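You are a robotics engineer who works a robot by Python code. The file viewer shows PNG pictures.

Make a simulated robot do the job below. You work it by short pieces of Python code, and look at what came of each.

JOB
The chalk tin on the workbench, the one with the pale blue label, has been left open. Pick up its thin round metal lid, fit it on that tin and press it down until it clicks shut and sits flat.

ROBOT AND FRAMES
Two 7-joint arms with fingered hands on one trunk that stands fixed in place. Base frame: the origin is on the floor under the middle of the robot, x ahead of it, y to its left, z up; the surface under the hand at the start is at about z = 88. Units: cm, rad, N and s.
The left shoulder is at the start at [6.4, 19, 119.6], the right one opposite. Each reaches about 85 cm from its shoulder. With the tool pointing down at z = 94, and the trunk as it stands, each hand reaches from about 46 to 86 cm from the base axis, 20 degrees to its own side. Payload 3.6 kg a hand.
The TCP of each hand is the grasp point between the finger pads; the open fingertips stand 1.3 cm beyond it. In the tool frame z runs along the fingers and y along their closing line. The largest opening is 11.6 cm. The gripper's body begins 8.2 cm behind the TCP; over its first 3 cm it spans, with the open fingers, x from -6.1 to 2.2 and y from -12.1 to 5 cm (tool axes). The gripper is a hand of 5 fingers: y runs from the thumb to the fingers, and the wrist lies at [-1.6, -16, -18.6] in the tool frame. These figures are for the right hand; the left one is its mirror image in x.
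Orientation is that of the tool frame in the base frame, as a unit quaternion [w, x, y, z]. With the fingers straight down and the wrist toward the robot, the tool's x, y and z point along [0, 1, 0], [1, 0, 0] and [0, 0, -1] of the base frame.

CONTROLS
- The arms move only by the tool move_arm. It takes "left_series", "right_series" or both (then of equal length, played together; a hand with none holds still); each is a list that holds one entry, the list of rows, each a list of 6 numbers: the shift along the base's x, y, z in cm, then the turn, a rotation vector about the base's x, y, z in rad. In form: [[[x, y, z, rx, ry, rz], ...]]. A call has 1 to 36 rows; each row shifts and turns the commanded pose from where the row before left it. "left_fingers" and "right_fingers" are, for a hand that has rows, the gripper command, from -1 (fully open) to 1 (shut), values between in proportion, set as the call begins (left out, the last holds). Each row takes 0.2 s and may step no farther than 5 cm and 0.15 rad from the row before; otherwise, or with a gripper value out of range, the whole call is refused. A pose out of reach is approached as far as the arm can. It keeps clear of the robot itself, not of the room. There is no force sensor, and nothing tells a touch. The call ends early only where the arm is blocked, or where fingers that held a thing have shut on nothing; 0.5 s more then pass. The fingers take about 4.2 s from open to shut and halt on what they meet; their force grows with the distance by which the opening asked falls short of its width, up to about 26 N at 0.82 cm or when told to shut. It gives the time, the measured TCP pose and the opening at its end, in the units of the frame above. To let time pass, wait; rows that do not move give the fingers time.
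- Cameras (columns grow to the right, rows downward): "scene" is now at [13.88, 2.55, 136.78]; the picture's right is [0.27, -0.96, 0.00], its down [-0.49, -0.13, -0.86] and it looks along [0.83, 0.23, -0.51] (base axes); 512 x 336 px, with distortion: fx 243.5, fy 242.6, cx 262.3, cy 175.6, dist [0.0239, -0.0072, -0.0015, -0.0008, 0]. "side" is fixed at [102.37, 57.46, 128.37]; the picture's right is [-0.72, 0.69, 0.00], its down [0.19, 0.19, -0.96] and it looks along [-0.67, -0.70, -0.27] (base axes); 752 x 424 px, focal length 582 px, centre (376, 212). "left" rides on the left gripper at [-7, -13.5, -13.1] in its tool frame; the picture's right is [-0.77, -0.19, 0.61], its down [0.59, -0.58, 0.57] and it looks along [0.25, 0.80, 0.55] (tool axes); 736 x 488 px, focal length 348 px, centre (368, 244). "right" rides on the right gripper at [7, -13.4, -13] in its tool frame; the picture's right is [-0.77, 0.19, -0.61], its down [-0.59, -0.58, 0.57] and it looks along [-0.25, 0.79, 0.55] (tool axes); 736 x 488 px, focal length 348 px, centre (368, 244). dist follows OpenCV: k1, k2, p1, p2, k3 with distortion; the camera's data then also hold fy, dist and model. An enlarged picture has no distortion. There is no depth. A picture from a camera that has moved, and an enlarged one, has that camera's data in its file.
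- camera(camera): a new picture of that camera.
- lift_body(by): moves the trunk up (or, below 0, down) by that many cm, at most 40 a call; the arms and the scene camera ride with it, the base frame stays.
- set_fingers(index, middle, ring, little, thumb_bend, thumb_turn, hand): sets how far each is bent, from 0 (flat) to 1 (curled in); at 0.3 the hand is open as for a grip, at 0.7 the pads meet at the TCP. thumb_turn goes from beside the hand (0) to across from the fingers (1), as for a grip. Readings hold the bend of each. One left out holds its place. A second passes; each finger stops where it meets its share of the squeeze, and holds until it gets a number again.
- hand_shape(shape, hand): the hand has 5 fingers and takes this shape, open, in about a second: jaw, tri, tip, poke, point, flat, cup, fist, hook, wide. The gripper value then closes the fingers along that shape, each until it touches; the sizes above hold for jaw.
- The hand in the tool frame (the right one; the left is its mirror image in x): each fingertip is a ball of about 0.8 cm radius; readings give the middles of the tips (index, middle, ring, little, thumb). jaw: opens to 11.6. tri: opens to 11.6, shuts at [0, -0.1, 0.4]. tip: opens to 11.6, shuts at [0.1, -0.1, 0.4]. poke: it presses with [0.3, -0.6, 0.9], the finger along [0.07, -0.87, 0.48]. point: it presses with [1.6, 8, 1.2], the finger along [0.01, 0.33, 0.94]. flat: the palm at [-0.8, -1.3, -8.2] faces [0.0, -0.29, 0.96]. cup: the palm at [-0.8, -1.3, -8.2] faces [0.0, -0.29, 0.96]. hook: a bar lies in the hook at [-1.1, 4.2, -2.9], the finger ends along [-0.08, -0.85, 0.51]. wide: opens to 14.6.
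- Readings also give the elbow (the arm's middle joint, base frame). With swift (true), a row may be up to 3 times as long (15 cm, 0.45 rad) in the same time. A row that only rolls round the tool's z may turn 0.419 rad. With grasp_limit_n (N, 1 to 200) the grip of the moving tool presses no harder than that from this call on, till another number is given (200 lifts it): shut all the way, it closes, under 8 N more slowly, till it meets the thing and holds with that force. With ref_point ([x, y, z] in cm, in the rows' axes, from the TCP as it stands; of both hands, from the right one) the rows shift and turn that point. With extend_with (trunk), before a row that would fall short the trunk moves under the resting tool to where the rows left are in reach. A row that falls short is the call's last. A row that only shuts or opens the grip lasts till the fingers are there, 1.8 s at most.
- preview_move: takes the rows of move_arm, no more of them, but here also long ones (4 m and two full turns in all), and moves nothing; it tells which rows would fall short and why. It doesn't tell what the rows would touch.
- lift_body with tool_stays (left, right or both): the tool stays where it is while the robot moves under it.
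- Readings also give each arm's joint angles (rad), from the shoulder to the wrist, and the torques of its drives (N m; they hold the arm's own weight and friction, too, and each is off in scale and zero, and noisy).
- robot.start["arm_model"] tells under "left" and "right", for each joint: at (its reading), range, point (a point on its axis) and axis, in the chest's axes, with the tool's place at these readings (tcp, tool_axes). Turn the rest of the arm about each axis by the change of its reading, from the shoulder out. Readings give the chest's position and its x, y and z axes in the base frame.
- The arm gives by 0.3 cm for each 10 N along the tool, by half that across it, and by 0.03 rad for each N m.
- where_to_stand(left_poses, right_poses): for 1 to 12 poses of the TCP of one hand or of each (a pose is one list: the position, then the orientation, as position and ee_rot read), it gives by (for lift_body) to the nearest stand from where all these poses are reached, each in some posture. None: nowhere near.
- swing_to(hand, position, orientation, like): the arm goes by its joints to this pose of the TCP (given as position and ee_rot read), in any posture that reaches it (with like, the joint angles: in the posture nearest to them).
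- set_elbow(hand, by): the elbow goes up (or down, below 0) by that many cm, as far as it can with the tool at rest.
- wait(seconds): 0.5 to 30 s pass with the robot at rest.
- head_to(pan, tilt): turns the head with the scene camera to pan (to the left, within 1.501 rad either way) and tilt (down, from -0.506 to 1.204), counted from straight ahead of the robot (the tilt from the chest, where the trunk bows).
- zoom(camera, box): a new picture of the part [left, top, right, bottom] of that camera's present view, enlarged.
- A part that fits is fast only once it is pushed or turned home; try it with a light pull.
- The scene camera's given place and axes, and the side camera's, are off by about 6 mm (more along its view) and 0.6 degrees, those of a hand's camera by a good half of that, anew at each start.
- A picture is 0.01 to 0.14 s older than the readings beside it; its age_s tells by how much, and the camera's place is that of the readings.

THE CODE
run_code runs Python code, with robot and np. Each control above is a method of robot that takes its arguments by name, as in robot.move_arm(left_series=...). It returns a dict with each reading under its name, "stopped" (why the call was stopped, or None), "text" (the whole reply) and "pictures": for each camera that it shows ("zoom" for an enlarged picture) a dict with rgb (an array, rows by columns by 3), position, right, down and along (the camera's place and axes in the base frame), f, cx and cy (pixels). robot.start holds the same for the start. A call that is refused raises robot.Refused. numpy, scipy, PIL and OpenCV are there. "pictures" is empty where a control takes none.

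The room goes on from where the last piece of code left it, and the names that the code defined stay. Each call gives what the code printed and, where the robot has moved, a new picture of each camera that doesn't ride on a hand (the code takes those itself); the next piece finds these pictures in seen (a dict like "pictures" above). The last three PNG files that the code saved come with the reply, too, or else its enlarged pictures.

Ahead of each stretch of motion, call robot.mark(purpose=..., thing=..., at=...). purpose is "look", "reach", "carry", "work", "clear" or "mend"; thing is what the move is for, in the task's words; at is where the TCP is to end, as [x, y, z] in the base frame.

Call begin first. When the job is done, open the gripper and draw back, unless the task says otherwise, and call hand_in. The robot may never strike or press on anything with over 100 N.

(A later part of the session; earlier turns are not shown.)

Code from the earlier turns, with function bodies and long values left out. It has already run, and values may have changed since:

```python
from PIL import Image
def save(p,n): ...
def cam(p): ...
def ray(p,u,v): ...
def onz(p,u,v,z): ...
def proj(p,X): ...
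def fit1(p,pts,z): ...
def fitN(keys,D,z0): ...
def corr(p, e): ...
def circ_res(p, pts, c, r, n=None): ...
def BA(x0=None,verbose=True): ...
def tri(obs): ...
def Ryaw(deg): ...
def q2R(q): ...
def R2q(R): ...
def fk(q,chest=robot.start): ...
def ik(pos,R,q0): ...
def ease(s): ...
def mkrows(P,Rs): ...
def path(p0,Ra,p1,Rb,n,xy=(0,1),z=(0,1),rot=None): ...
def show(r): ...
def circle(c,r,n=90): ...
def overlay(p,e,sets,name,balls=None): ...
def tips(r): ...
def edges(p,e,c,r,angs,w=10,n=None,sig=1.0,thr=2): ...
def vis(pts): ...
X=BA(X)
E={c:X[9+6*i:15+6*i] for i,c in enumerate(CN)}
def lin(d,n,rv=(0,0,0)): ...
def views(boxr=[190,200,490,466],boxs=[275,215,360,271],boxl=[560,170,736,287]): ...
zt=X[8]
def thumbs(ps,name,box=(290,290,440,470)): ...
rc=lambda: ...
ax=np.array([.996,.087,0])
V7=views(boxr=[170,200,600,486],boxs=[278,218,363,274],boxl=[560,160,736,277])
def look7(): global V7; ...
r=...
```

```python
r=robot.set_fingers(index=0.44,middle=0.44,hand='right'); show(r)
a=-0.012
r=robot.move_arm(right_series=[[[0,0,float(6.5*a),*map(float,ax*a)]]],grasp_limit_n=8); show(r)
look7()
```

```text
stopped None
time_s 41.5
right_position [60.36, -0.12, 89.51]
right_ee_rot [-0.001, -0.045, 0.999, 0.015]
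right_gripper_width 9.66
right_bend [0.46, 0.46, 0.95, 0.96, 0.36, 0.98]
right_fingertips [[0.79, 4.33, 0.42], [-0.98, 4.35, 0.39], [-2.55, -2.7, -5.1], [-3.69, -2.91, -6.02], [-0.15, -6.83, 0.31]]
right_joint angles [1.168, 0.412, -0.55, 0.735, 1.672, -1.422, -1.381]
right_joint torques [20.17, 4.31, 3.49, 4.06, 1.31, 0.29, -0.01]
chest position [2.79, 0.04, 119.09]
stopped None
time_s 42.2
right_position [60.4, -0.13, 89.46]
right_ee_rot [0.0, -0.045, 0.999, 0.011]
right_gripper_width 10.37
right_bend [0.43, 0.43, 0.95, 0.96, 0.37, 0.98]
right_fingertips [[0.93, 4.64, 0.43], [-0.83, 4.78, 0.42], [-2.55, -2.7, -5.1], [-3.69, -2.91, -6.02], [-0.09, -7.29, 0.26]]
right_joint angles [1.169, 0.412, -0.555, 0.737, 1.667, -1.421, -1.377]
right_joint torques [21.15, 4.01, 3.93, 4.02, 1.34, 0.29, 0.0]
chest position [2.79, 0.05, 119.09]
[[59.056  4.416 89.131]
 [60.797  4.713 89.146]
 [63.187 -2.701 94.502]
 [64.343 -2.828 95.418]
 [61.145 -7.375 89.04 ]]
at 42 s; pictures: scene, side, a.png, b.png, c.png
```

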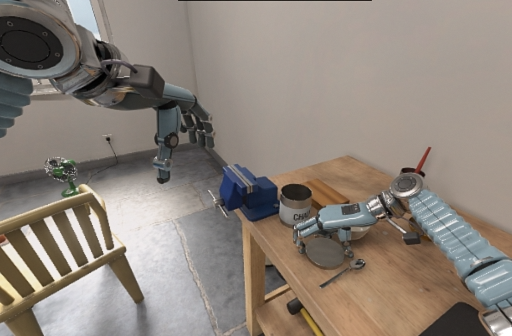

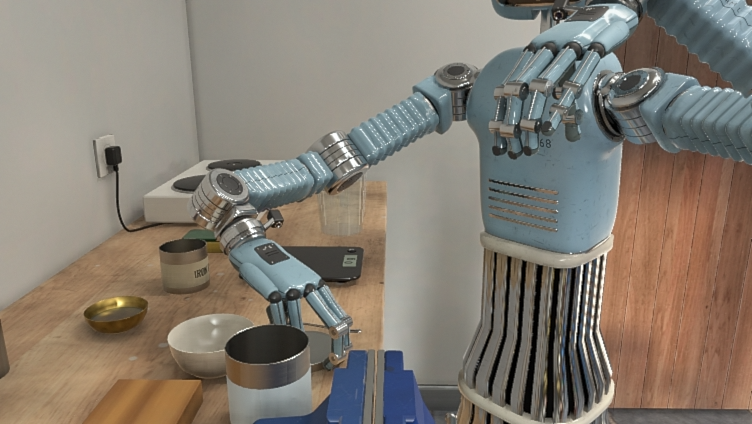

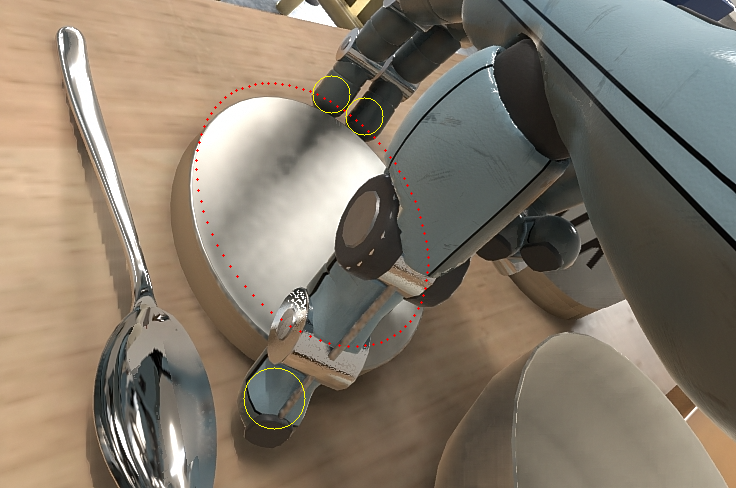

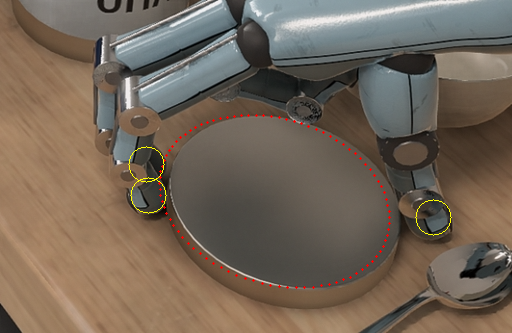

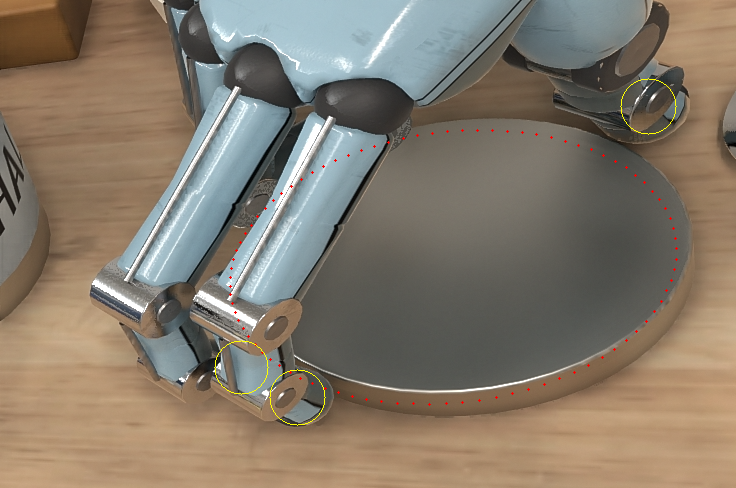

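```python
r=robot.set_fingers(index=0.52,middle=0.52,thumb_bend=0.45,hand='right'); show(r)
look7()
```

```text
stopped None
time_s 43.1
right_position [60.4, -0.1, 89.51]
right_ee_rot [0.001, -0.045, 0.999, 0.011]
right_gripper_width 9.61
right_bend [0.49, 0.49, 0.95, 0.96, 0.37, 0.98]
right_fingertips [[0.9, 3.81, 0.45], [-1.02, 3.82, 0.37], [-2.55, -2.7, -5.1], [-3.69, -2.91, -6.02], [-0.21, -7.12, 0.09]]
right_joint angles [1.169, 0.412, -0.555, 0.738, 1.665, -1.421, -1.375]
right_joint torques [20.2, 5.22, 4.13, 3.6, 1.23, 0.4, -0.03]
chest position [2.79, 0.05, 119.09]
[[59.162  3.623 89.141]
 [61.073  3.803 89.227]
 [63.177 -2.672 94.557]
 [64.331 -2.799 95.476]
 [61.249 -7.169 89.265]]
at 43 s; pictures: scene, side, a.png, b.png, c.png
```

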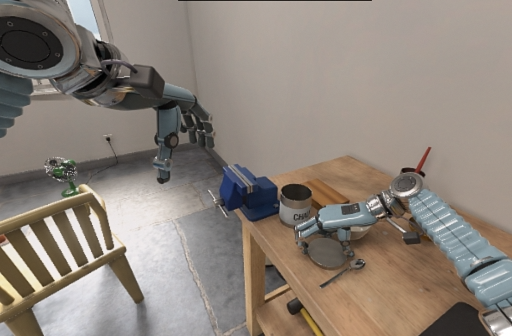

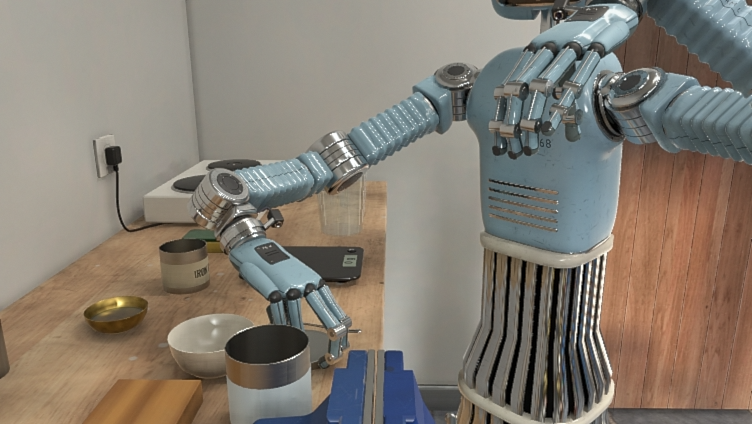

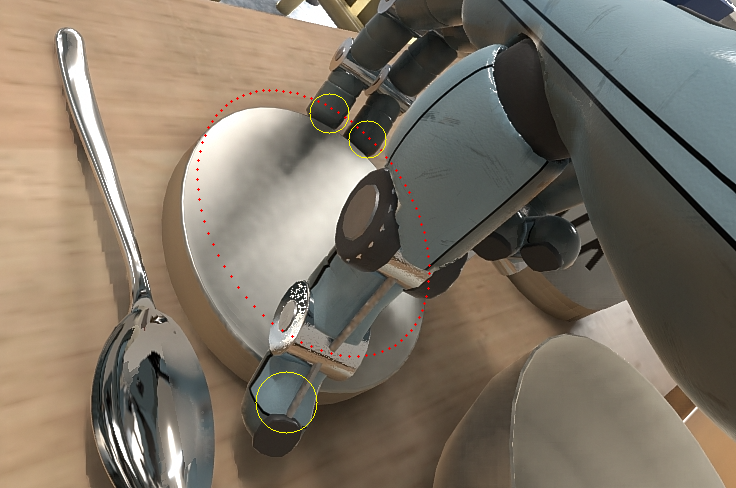

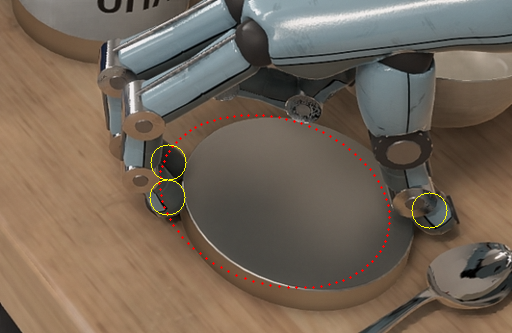

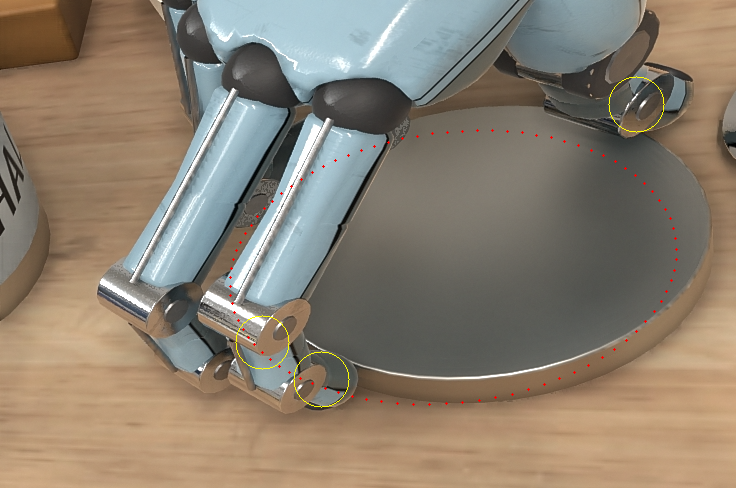

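```python
robot.mark(purpose='mend',thing='lid of the chalk tin',at=[60.4,-0.1,89.5])
r=robot.move_arm(right_series=[[[0]*6]],right_fingers=-0.87,grasp_limit_n=200); show(r)
look7()
```

```text
stopped None
time_s 44.0
right_position [60.33, -0.15, 89.45]
right_ee_rot [0.001, -0.045, 0.999, 0.011]
right_gripper_width 10.02
right_bend [0.36, 0.34, 0.95, 0.96, 0.37, 0.98]
right_fingertips [[1.01, 5.57, 0.54], [-0.85, 6.06, 0.54], [-2.55, -2.7, -5.1], [-3.69, -2.91, -6.02], [-0.09, -7.46, 0.15]]
right_joint angles [1.166, 0.414, -0.555, 0.745, 1.667, -1.421, -1.374]
right_joint torques [20.55, 5.16, 4.09, 3.72, 1.35, 0.43, 0.03]
chest position [2.79, 0.05, 119.09]
[[58.824  5.317 89.029]
 [60.632  5.972 89.045]
 [63.107 -2.722 94.497]
 [64.261 -2.849 95.416]
 [61.091 -7.567 89.137]]
at 44 s; pictures: scene, side, a.png, b.png, c.png
```

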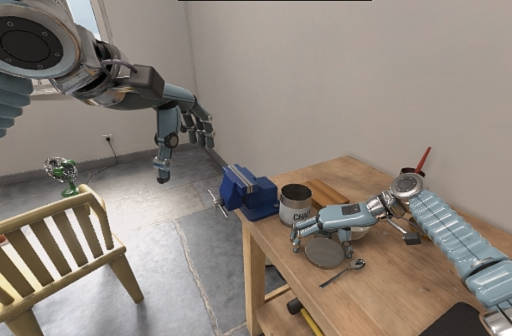

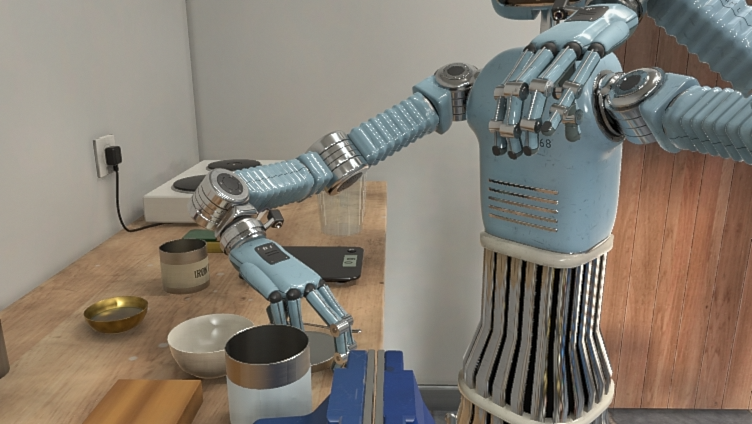

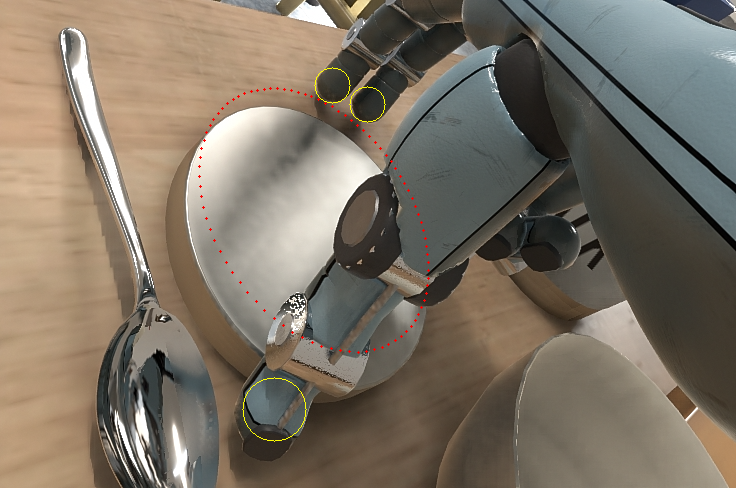

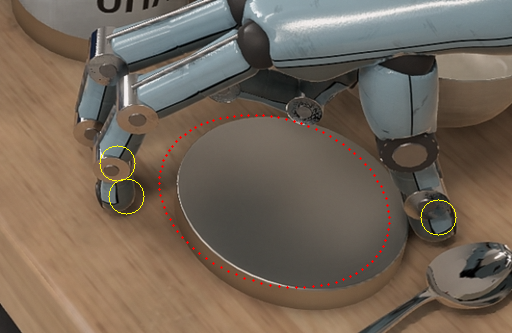

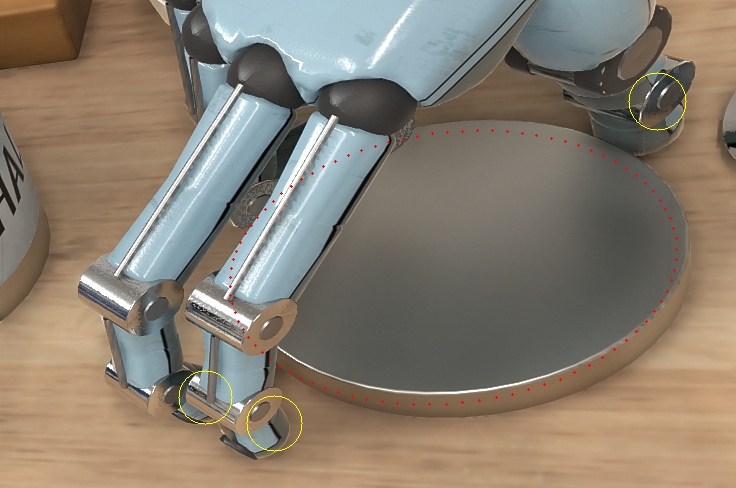

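```python
r=robot.wait(seconds=0.5); show(r)
look7()
```

```text
stopped None
time_s 45.2
right_position [60.34, -0.16, 89.47]
right_ee_rot [0.001, -0.045, 0.999, 0.012]
right_gripper_width 10.88
right_bend [0.33, 0.33, 0.95, 0.96, 0.0, 0.98]
right_fingertips [[0.94, 6.13, 0.38], [-0.98, 6.18, 0.44], [-2.55, -2.7, -5.1], [-3.69, -2.91, -6.02], [-0.02, -6.32, 0.36]]
right_joint angles [1.166, 0.414, -0.553, 0.744, 1.667, -1.421, -1.374]
right_joint torques [20.69, 4.38, 4.16, 3.9, 1.35, 0.32, 0.03]
chest position [2.79, 0.04, 119.09]
[[58.853  5.868 89.234]
 [60.761  6.092 89.181]
 [63.118 -2.742 94.512]
 [64.271 -2.871 95.43 ]
 [60.929 -6.442 88.959]]
at 45 s; pictures: scene, side, a.png, b.png, c.png
```

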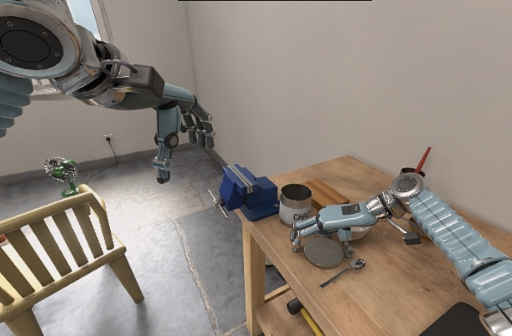

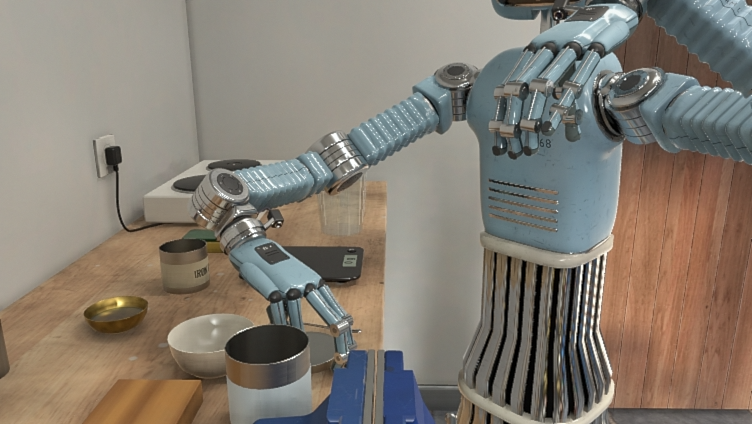

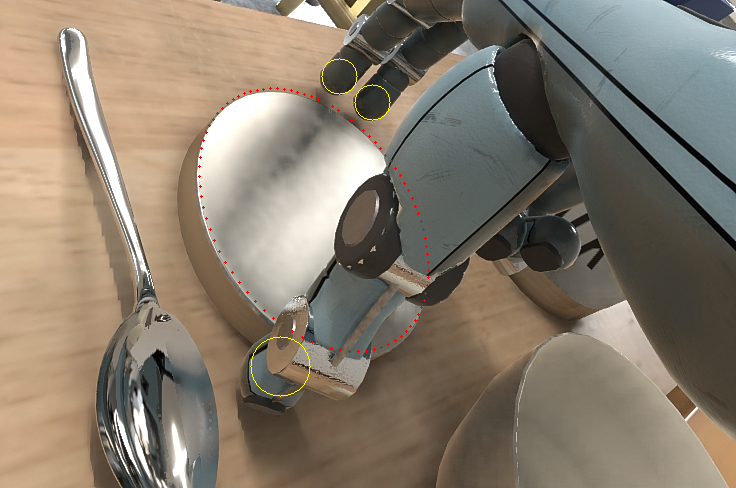

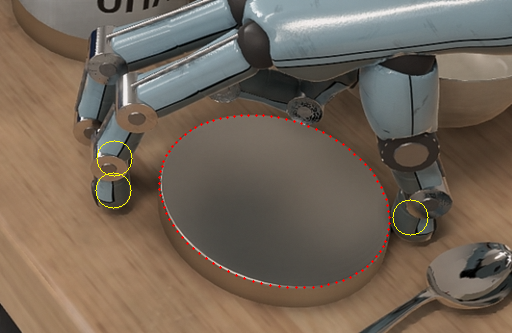

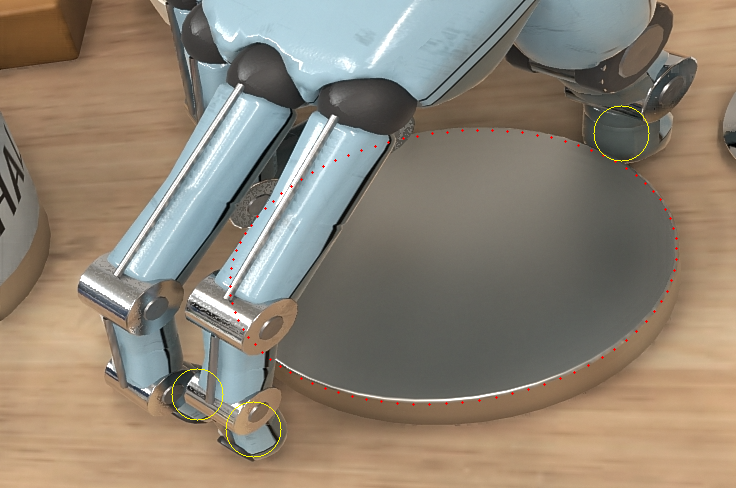

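```python
r=robot.set_fingers(index=0.40,middle=0.40,thumb_bend=0.32,hand='right'); show(r)
a=-0.018
r=robot.move_arm(right_series=[[[0,0,float(6.3*a/2),*map(float,ax*a/2)]]*2+[[0]*6]]); show(r)
look7()
```

```text
stopped None
time_s 46.5
right_position [60.34, -0.16, 89.46]
right_ee_rot [0.001, -0.045, 0.999, 0.012]
right_gripper_width 10.61
right_bend [0.4, 0.4, 0.95, 0.96, 0.36, 0.98]
right_fingertips [[0.83, 5.1, 0.48], [-0.96, 5.24, 0.49], [-2.55, -2.7, -5.1], [-3.69, -2.91, -6.02], [-0.07, -6.84, 0.29]]
right_joint angles [1.166, 0.414, -0.553, 0.744, 1.667, -1.421, -1.374]
right_joint torques [21.02, 4.83, 4.08, 3.66, 1.31, 0.4, 0.02]
chest position [2.79, 0.04, 119.09]
stopped None
time_s 47.5
right_position [60.4, -0.15, 89.27]
right_ee_rot [-0.001, -0.044, 0.999, 0.004]
right_gripper_width 10.28
right_bend [0.4, 0.4, 0.95, 0.96, 0.36, 0.98]
right_fingertips [[0.83, 5.1, 0.48], [-0.96, 5.24, 0.49], [-2.55, -2.7, -5.1], [-3.69, -2.91, -6.02], [-0.1, -6.62, 0.38]]
right_joint angles [1.175, 0.408, -0.562, 0.737, 1.656, -1.421, -1.367]
right_joint torques [20.01, 4.9, 4.09, 3.59, 1.3, 0.34, -0.04]
chest position [2.79, 0.04, 119.09]
[[59.124  4.861 88.833]
 [60.894  5.158 88.821]
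 [63.189 -2.656 94.344]
 [64.346 -2.772 95.26 ]
 [61.081 -6.732 88.836]]
at 48 s; pictures: scene, side, a.png, b.png, c.png
```

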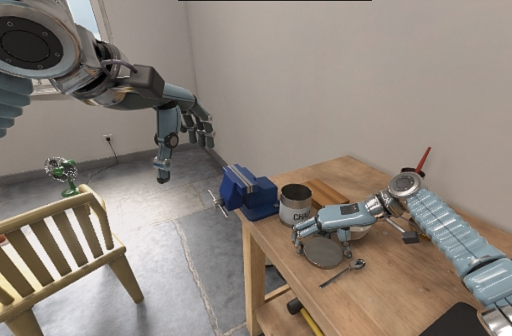

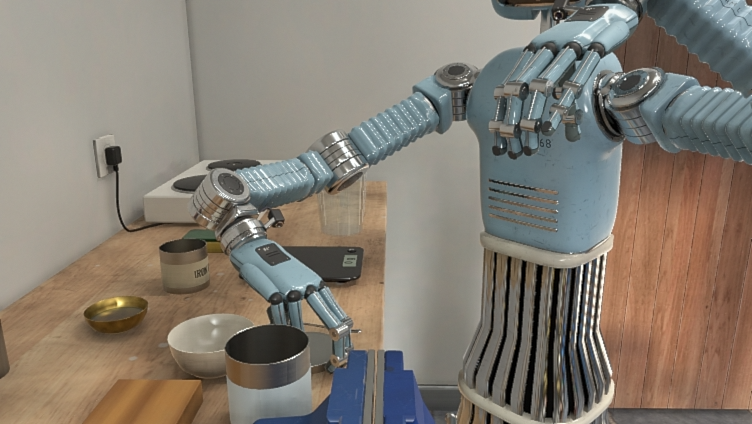

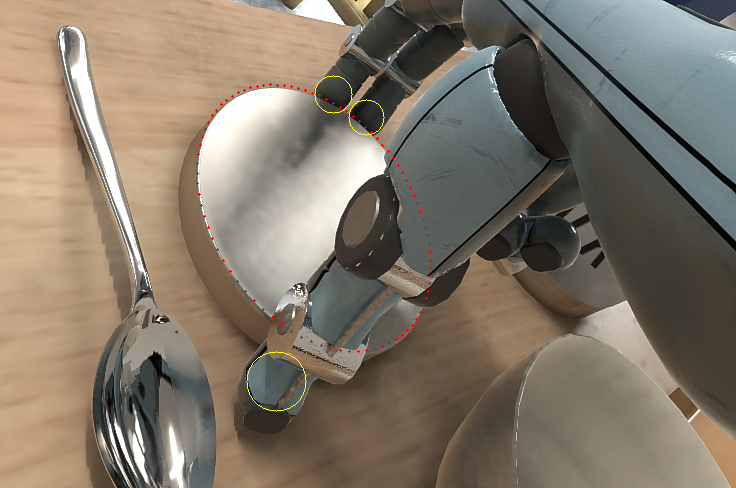

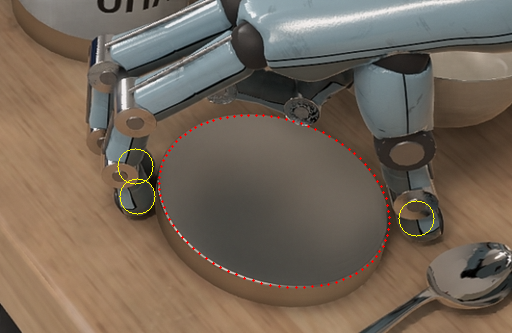

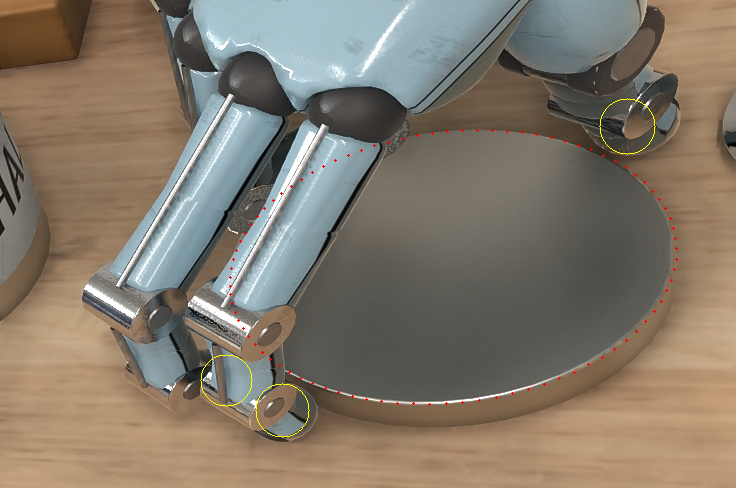

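```python
W={}
W['side']=robot.zoom(camera='side',box=[275,315,400,385])['pictures']['zoom']
W['scene']=robot.zoom(camera='scene',box=[285,226,360,275])['pictures']['zoom']
W['right']=robot.zoom(camera='right',box=[300,205,430,291])['pictures']['zoom']
lid=np.array([60.4,-.72])
def up(p,k):
    q=dict(p); im=Image.fromarray(np.asarray(p['rgb']).astype('uint8')); q['rgb']=np.asarray(im.resize((im.width*k,im.height*k),Image.BICUBIC)); q['f']=p['f']*k;q['cx']=p['cx']*k;q['cy']=p['cy']*k; return q
W['scene']=up(W['scene'],2)
for k,n in zip(W,'abc'): overlay(W[k],E[k],[(circle([*lid,zt+X[3]],X[2]),(255,0,0))],n+'.png',tips(r)[[0,1,4]])
# force from the torque change when the fingers stalled
def force(rr,tau0,pt):
    _,_,pts,axs=fk(rr['right_joint angles'],rr)
    J=np.array([np.cross(a,(pt-p)/100) for p,a in zip(pts,axs)])
    w=1/np.array([.6,.5,.4,.35,.08,.07,.06])
    return np.linalg.lstsq(J*w[:,None],-(np.array(rr['right_joint torques'])-tau0)*w,rcond=None)[0]
tau0=np.array([20.75,4.6,3.9,3.95,1.33,.33,0.0])
rr=dict(r); rr['right_joint torques']=[18.48,4.99,2.5,2.72,0.4,0.03,-0.08]; print(force(rr,tau0,np.array([59.7,5.5,88])))
print(force(r,tau0,np.array([60,0,88])))
```

```text
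[0.371 0.991 3.703]
[-0.105  0.168  0.2  ]
at 48 s; pictures: a.png, b.png, c.png
```

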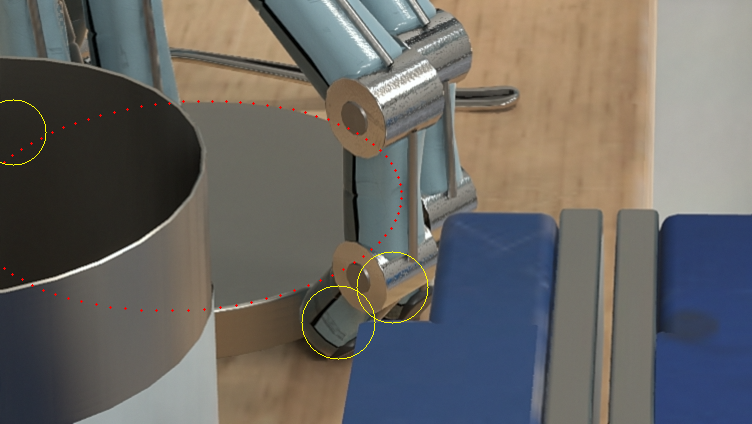

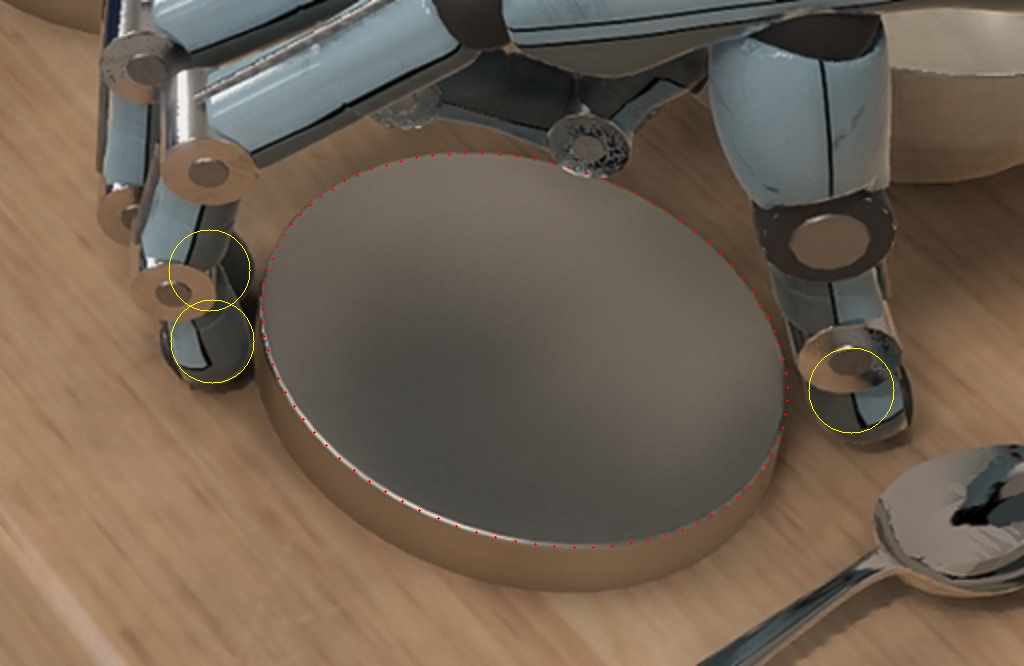

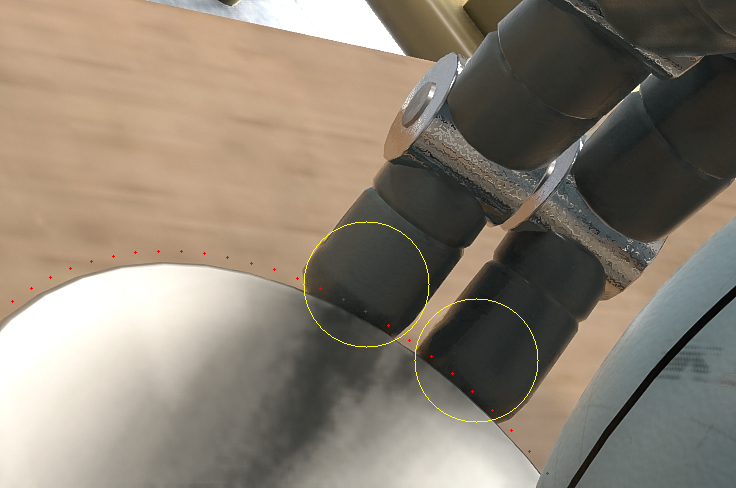

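```python
def brief(r): print(r['time_s'],r['stopped'],r['right_position'],r['right_gripper_width'],r['right_bend'],np.array(r['right_fingertips'])[[0,1,4]].tolist(),r['right_joint torques'])
r=robot.set_fingers(index=0.44,middle=0.44,hand='right'); brief(r)
r=robot.wait(seconds=1.0); brief(r)
look7()
```

```text
48.8 None [60.41, -0.17, 89.25] 9.89 [0.45, 0.45, 0.95, 0.96, 0.36, 0.98] [[0.98, 4.4, 0.42], [-1.02, 4.42, 0.41], [-0.16, -6.93, 0.3]] [20.72, 4.24, 4.14, 3.91, 1.38, 0.29, -0.07]
49.8 None [60.4, -0.16, 89.27] 10.09 [0.44, 0.44, 0.95, 0.96, 0.36, 0.98] [[0.9, 4.6, 0.49], [-1.02, 4.51, 0.55], [-0.16, -6.93, 0.3]] [20.82, 4.5, 3.59, 4.08, 1.33, 0.32, 0.02]
[[59.098  4.347 88.819]
 [61.018  4.426 88.755]
 [63.189 -2.666 94.344]
 [64.346 -2.782 95.26 ]
 [61.168 -7.047 88.914]]
at 50 s; pictures: scene, side, a.png, b.png, c.png
```

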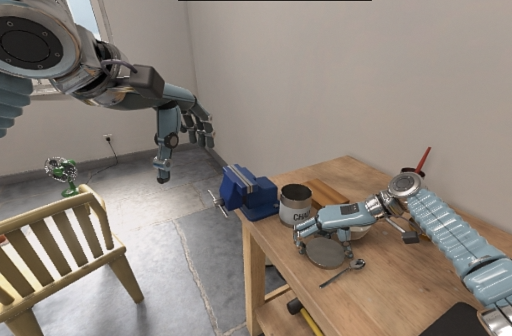

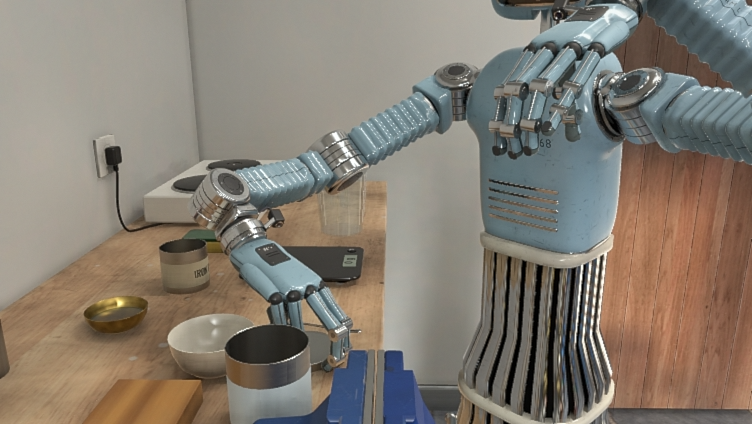

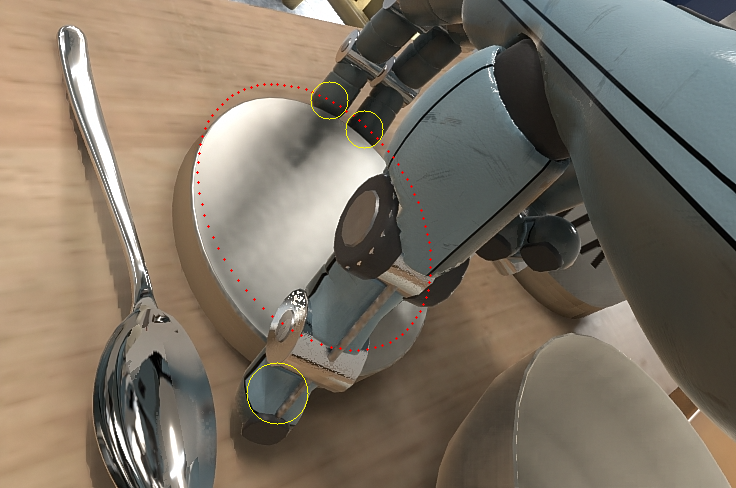

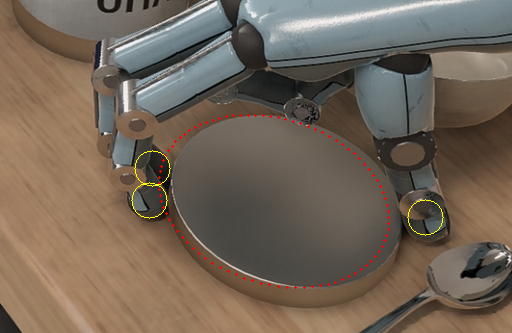

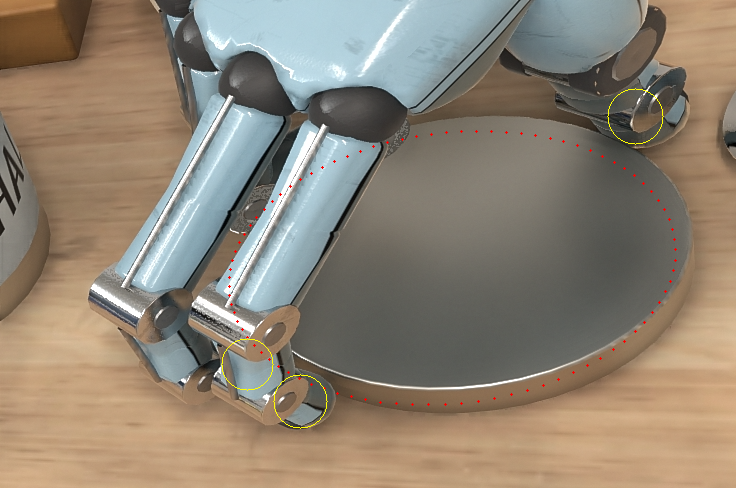

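```python
robot.mark(purpose='mend',thing='lid of the chalk tin',at=[60.4,-0.15,89.3])
r=robot.move_arm(right_series=[[[0]*6]*6],right_fingers=-0.87,grasp_limit_n=10); brief(r)
if r['right_fingertips'][4][1]<-6.42 or r['right_bend'][4]>0.34:
    r=robot.wait(seconds=0.7); brief(r)
if r['right_bend'][4]<0.34:
    r=robot.set_fingers(index=0.412,middle=0.412,hand='right'); brief(r)
    if r['right_bend'][4]<0.35:
        r=robot.set_fingers(index=0.55,middle=0.55,thumb_bend=0.5,hand='right'); brief(r)
        r=robot.wait(seconds=0.7); brief(r)
look7()
```

```text
51.0 None [60.41, -0.16, 89.26] 10.74 [0.33, 0.33, 0.95, 0.96, 0.33, 0.98] [[0.85, 6.11, 0.57], [-0.95, 6.2, 0.41], [0.01, -6.22, 0.4]] [20.63, 4.35, 3.84, 3.94, 1.39, 0.36, -0.02]
52.3 None [60.4, -0.16, 89.29] 10.4 [0.38, 0.42, 0.95, 0.96, 0.37, 0.98] [[0.89, 5.39, 0.54], [-0.97, 4.92, 0.56], [0.04, -6.51, 0.25]] [20.07, 4.81, 3.31, 3.63, 1.18, 0.32, 0.04]
[[59.038  5.135 88.795]
 [60.932  4.831 88.768]
 [63.189 -2.666 94.364]
 [64.346 -2.782 95.28 ]
 [60.932 -6.646 88.987]]
at 52 s; pictures: scene, side, a.png, b.png, c.png
```

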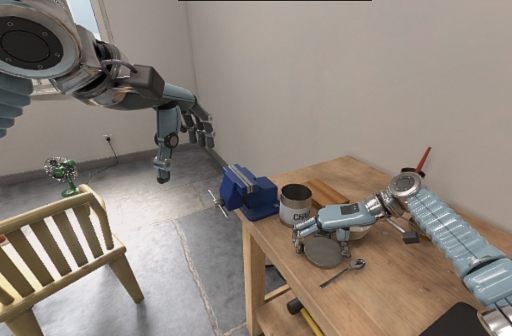

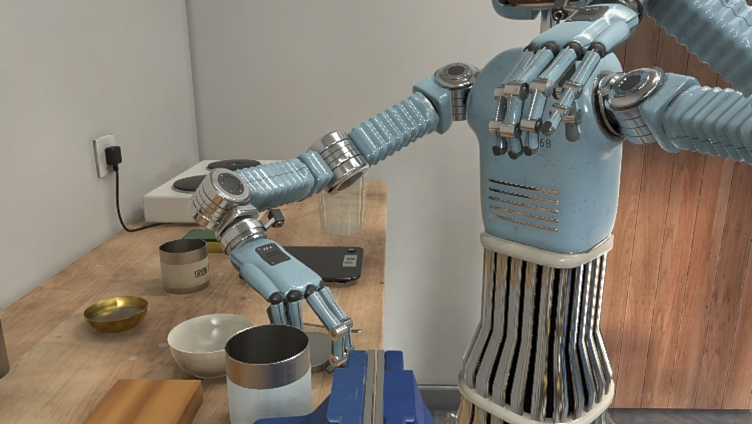

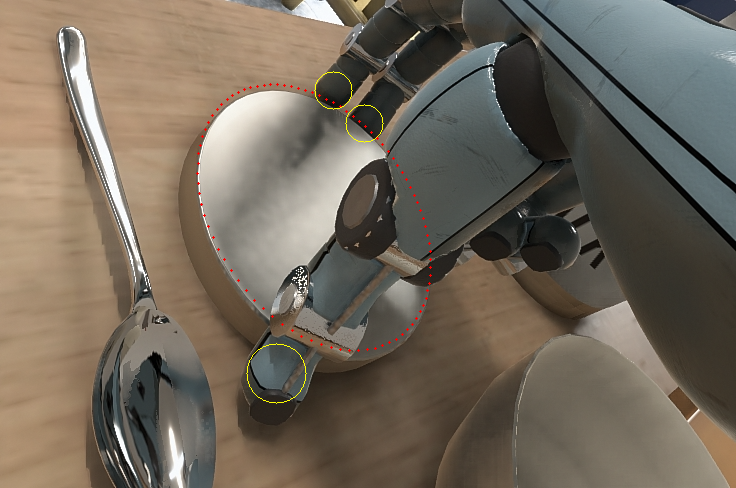

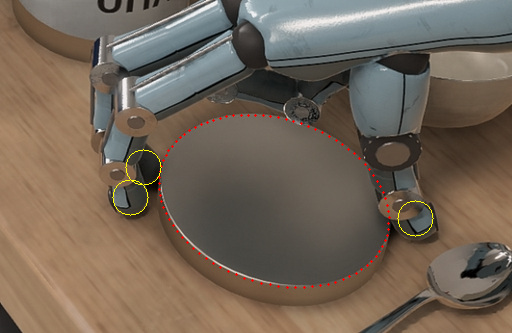

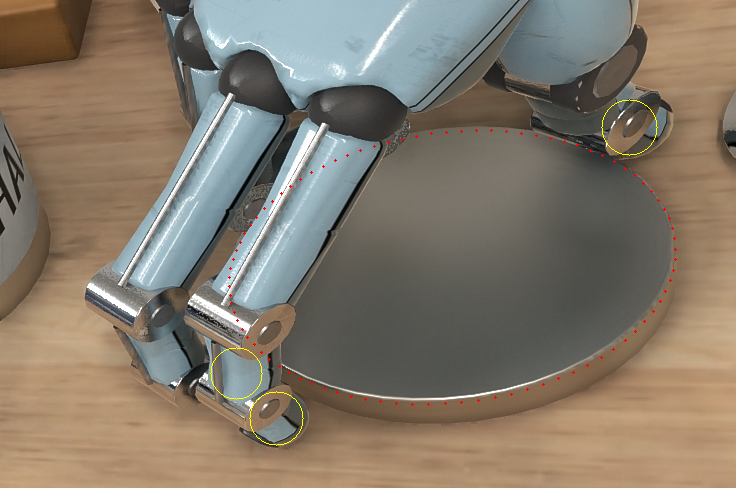

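```python
r=robot.move_arm(right_series=[[[0,0,0.1,*map(float,ax*0.006)]]+[[0]*6]*5],right_fingers=-0.885); brief(r)
if r['right_fingertips'][4][1]<-6.55 or r['right_bend'][4]>0.34:
    r=robot.wait(seconds=0.7); brief(r)
if r['right_bend'][4]<0.34:
    r=robot.set_fingers(index=0.398,middle=0.398,hand='right'); brief(r)
    r=robot.set_fingers(index=0.55,middle=0.55,thumb_bend=0.5,hand='right'); brief(r)
    r=robot.wait(seconds=1.0); brief(r)
look7()
```

```text
53.7 None [60.36, -0.19, 89.37] 11.01 [0.33, 0.32, 0.95, 0.96, 0.08, 0.98] [[0.93, 6.18, 0.56], [-1.03, 6.23, 0.44], [-0.02, -6.38, 0.39]] [20.85, 4.41, 3.62, 3.97, 1.39, 0.31, 0.0]
55.0 None [60.36, -0.16, 89.42] 10.57 [0.36, 0.38, 0.95, 0.96, 0.06, 0.98] [[0.86, 5.63, 0.51], [-1.01, 5.34, 0.57], [-0.02, -6.38, 0.39]] [20.07, 5.22, 2.94, 3.27, 0.98, 0.27, -0.02]
56.3 None [60.35, -0.13, 89.44] 9.73 [0.42, 0.43, 0.95, 0.96, 0.37, 0.98] [[1.01, 4.82, 0.7], [-0.92, 4.75, 0.52], [-0.06, -6.26, 0.39]] [18.99, 4.98, 2.76, 3.24, 0.57, 0.23, -0.07]
57.3 None [60.35, -0.13, 89.43] 9.72 [0.42, 0.43, 0.95, 0.96, 0.37, 0.98] [[1.01, 4.82, 0.7], [-0.86, 4.67, 0.45], [-0.06, -6.32, 0.39]] [19.25, 5.25, 2.82, 3.2, 0.79, 0.16, -0.05]
[[58.919  4.588 88.771]
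 [60.795  4.601 89.016]
 [63.139 -2.636 94.504]
 [64.296 -2.752 95.42 ]
 [60.964 -6.417 88.989]]
at 57 s; pictures: scene, side, a.png, b.png, c.png
```

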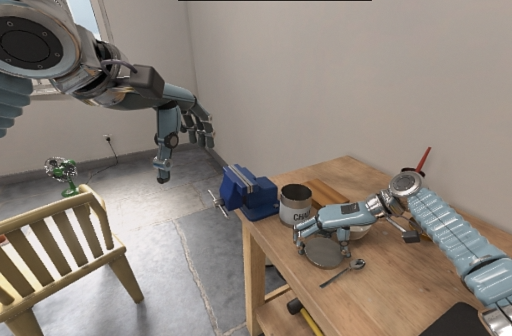

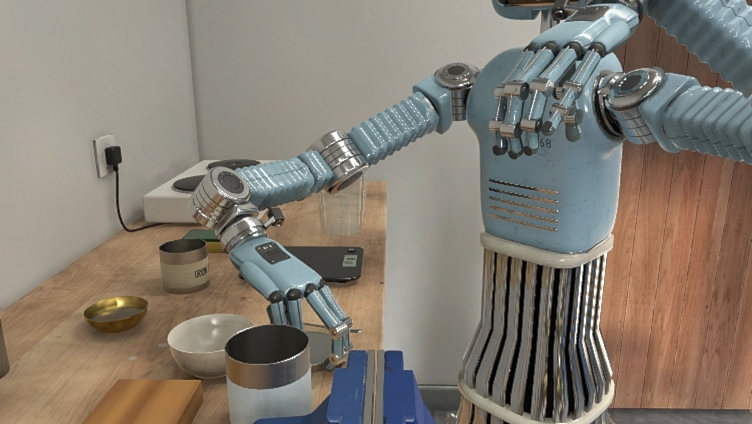

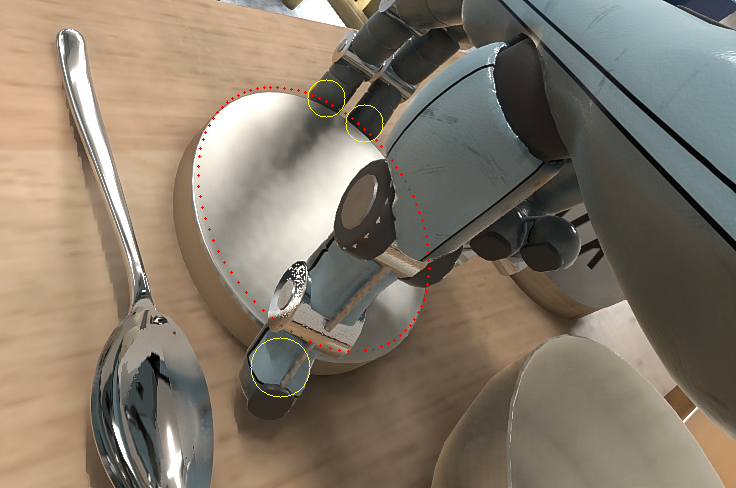

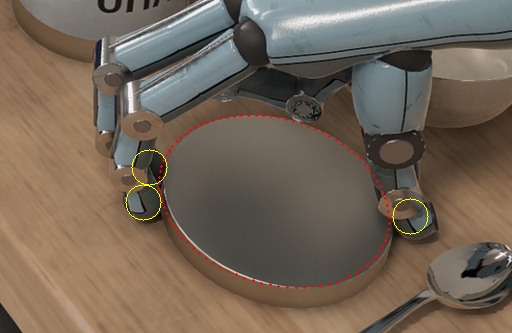

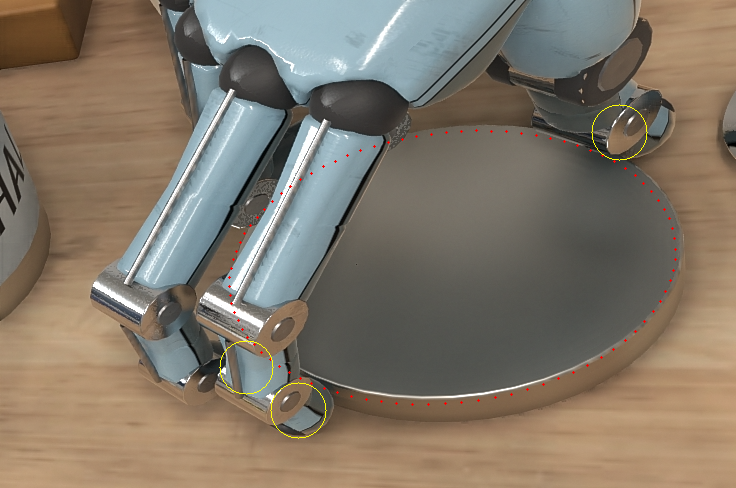

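```python
robot.mark(purpose='carry',thing='lid of the chalk tin',at=[60.35,-0.13,91.0])
rg_=r
r=robot.move_arm(right_series=[lin([0,0,1.6],6)]); brief(r)
look7()
```

```text
59.0 None [60.37, -0.2, 91.09] 9.02 [0.45, 0.46, 0.95, 0.96, 0.37, 0.98] [[0.94, 4.3, 0.81], [-0.87, 4.15, 0.5], [-0.01, -6.2, 0.43]] [20.8, 4.64, 3.67, 3.54, 1.36, 0.42, -0.04]
[[59.054  4.007 90.316]
 [60.871  4.014 90.622]
 [63.159 -2.706 96.164]
 [64.316 -2.822 97.08 ]
 [60.924 -6.372 90.61 ]]
at 59 s; pictures: scene, side, a.png, b.png, c.png
```

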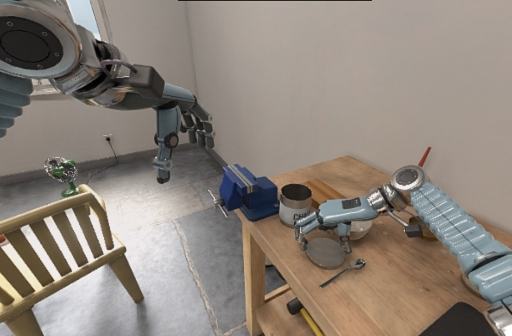

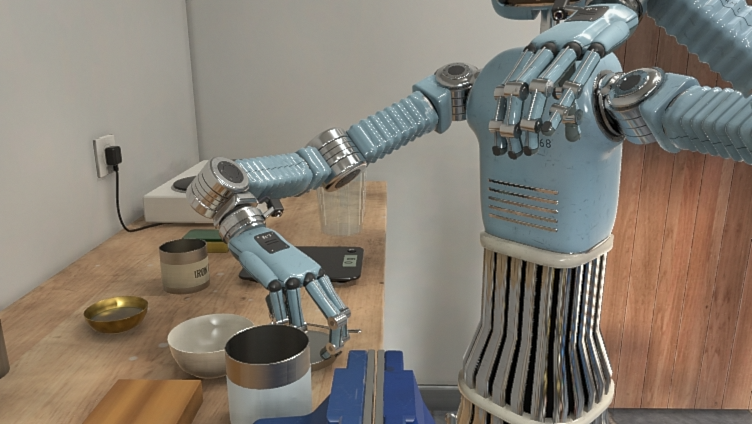

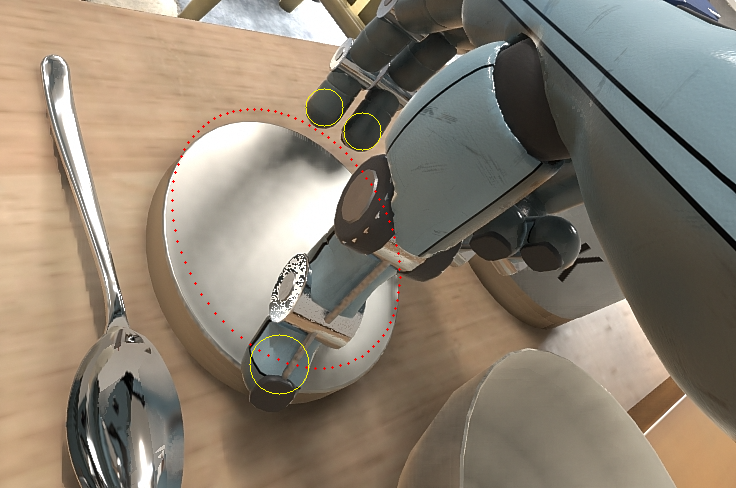

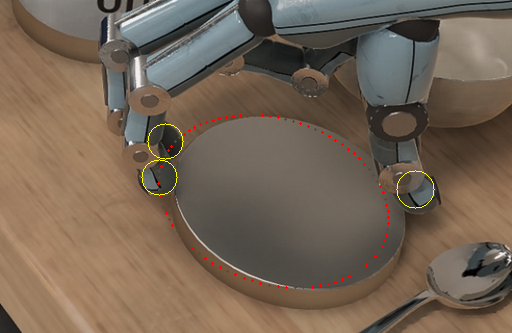

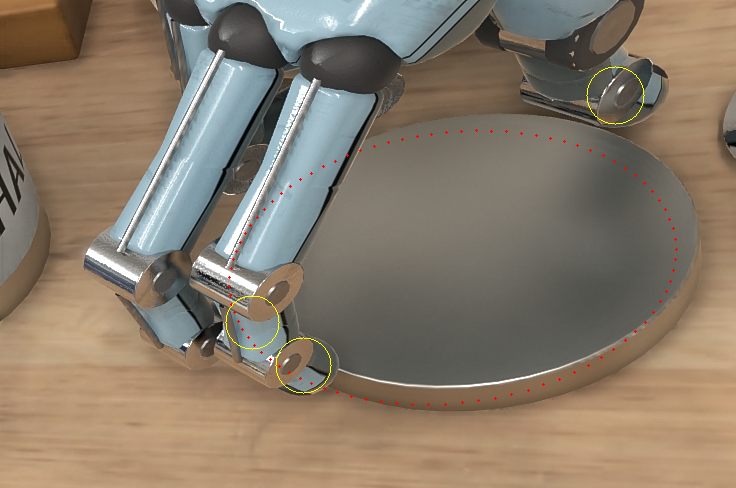

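```python
r=robot.wait(seconds=1.0); brief(r)
def look8():
    global V7
    V7=views(boxr=[170,200,600,486],boxs=[274,210,364,269],boxl=[540,150,736,280])
    for k,n in zip(V7,'abc'): overlay(V7[k],E[k],[],n+'.png',tips(r)[[0,1,2,4]])
look8()
```

```text
60.0 None [60.36, -0.18, 91.08] 9.02 [0.45, 0.46, 0.95, 0.96, 0.37, 0.98] [[0.94, 4.3, 0.81], [-0.87, 4.15, 0.5], [-0.01, -6.2, 0.43]] [21.03, 4.3, 4.37, 4.2, 1.32, 0.38, -0.04]
at 60 s; pictures: scene, side, a.png, b.png, c.png
```

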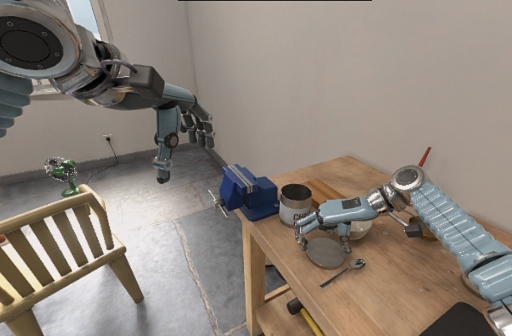

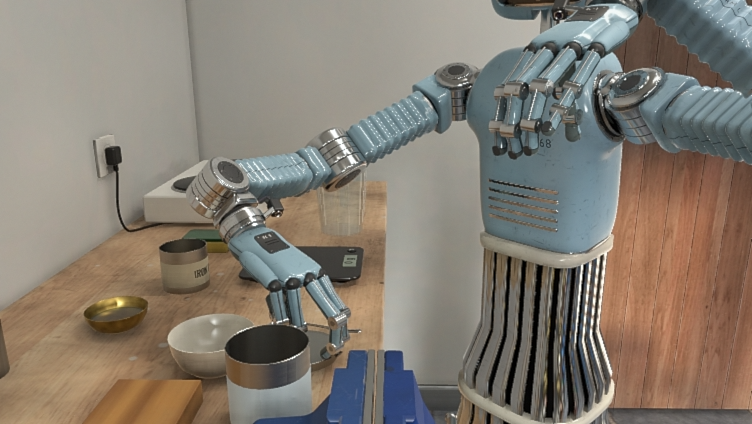

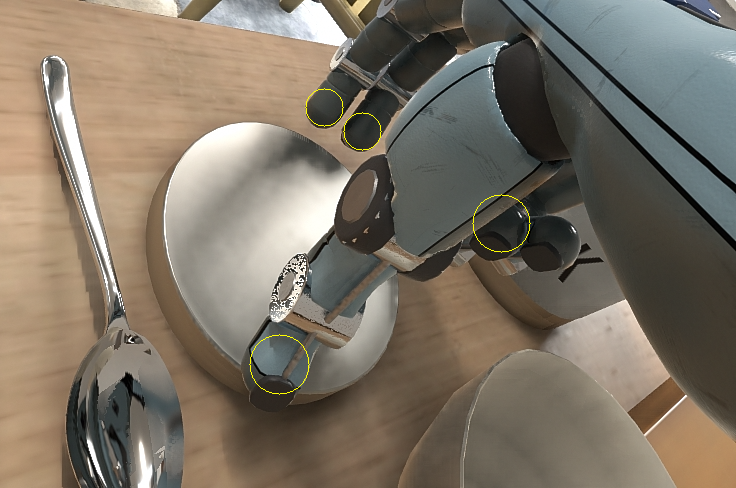

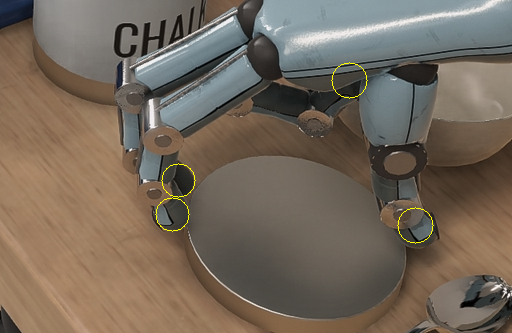

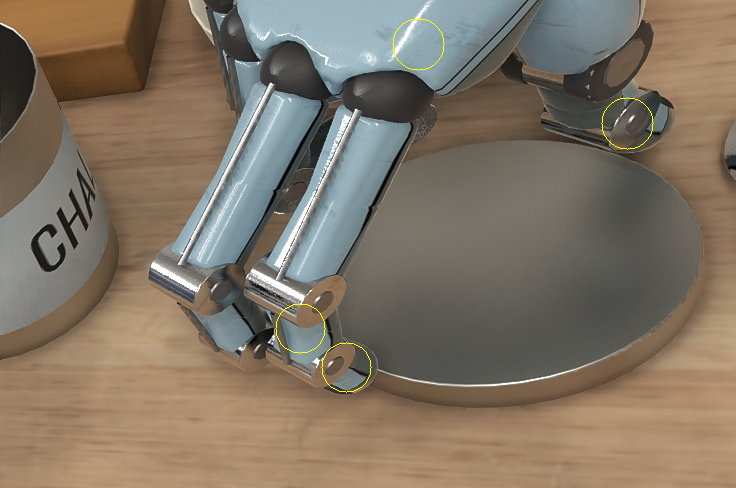

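```python
robot.mark(purpose='mend',thing='lid of the chalk tin',at=[60.45,-1.2,89.3])
r=robot.hand_shape(shape='wide',hand='right'); brief(r); print(r['right_fingertips'])
look8()
```

```text
60.9 None [60.36, -0.18, 91.08] 14.19 [0.22, 0.25, 0.28, 0.28, 0.38, 0.97] [[0.95, 8.12, -0.49], [-1.02, 7.81, -0.4], [0.04, -7.96, -0.32]] [20.82, 4.99, 4.37, 3.84, 1.51, 0.49, -0.03]
[[0.95, 8.12, -0.49], [-1.02, 7.81, -0.4], [-2.86, 6.97, -0.42], [-4.57, 6.82, -2.26], [0.04, -7.96, -0.32]]
at 61 s; pictures: scene, side, a.png, b.png, c.png
```

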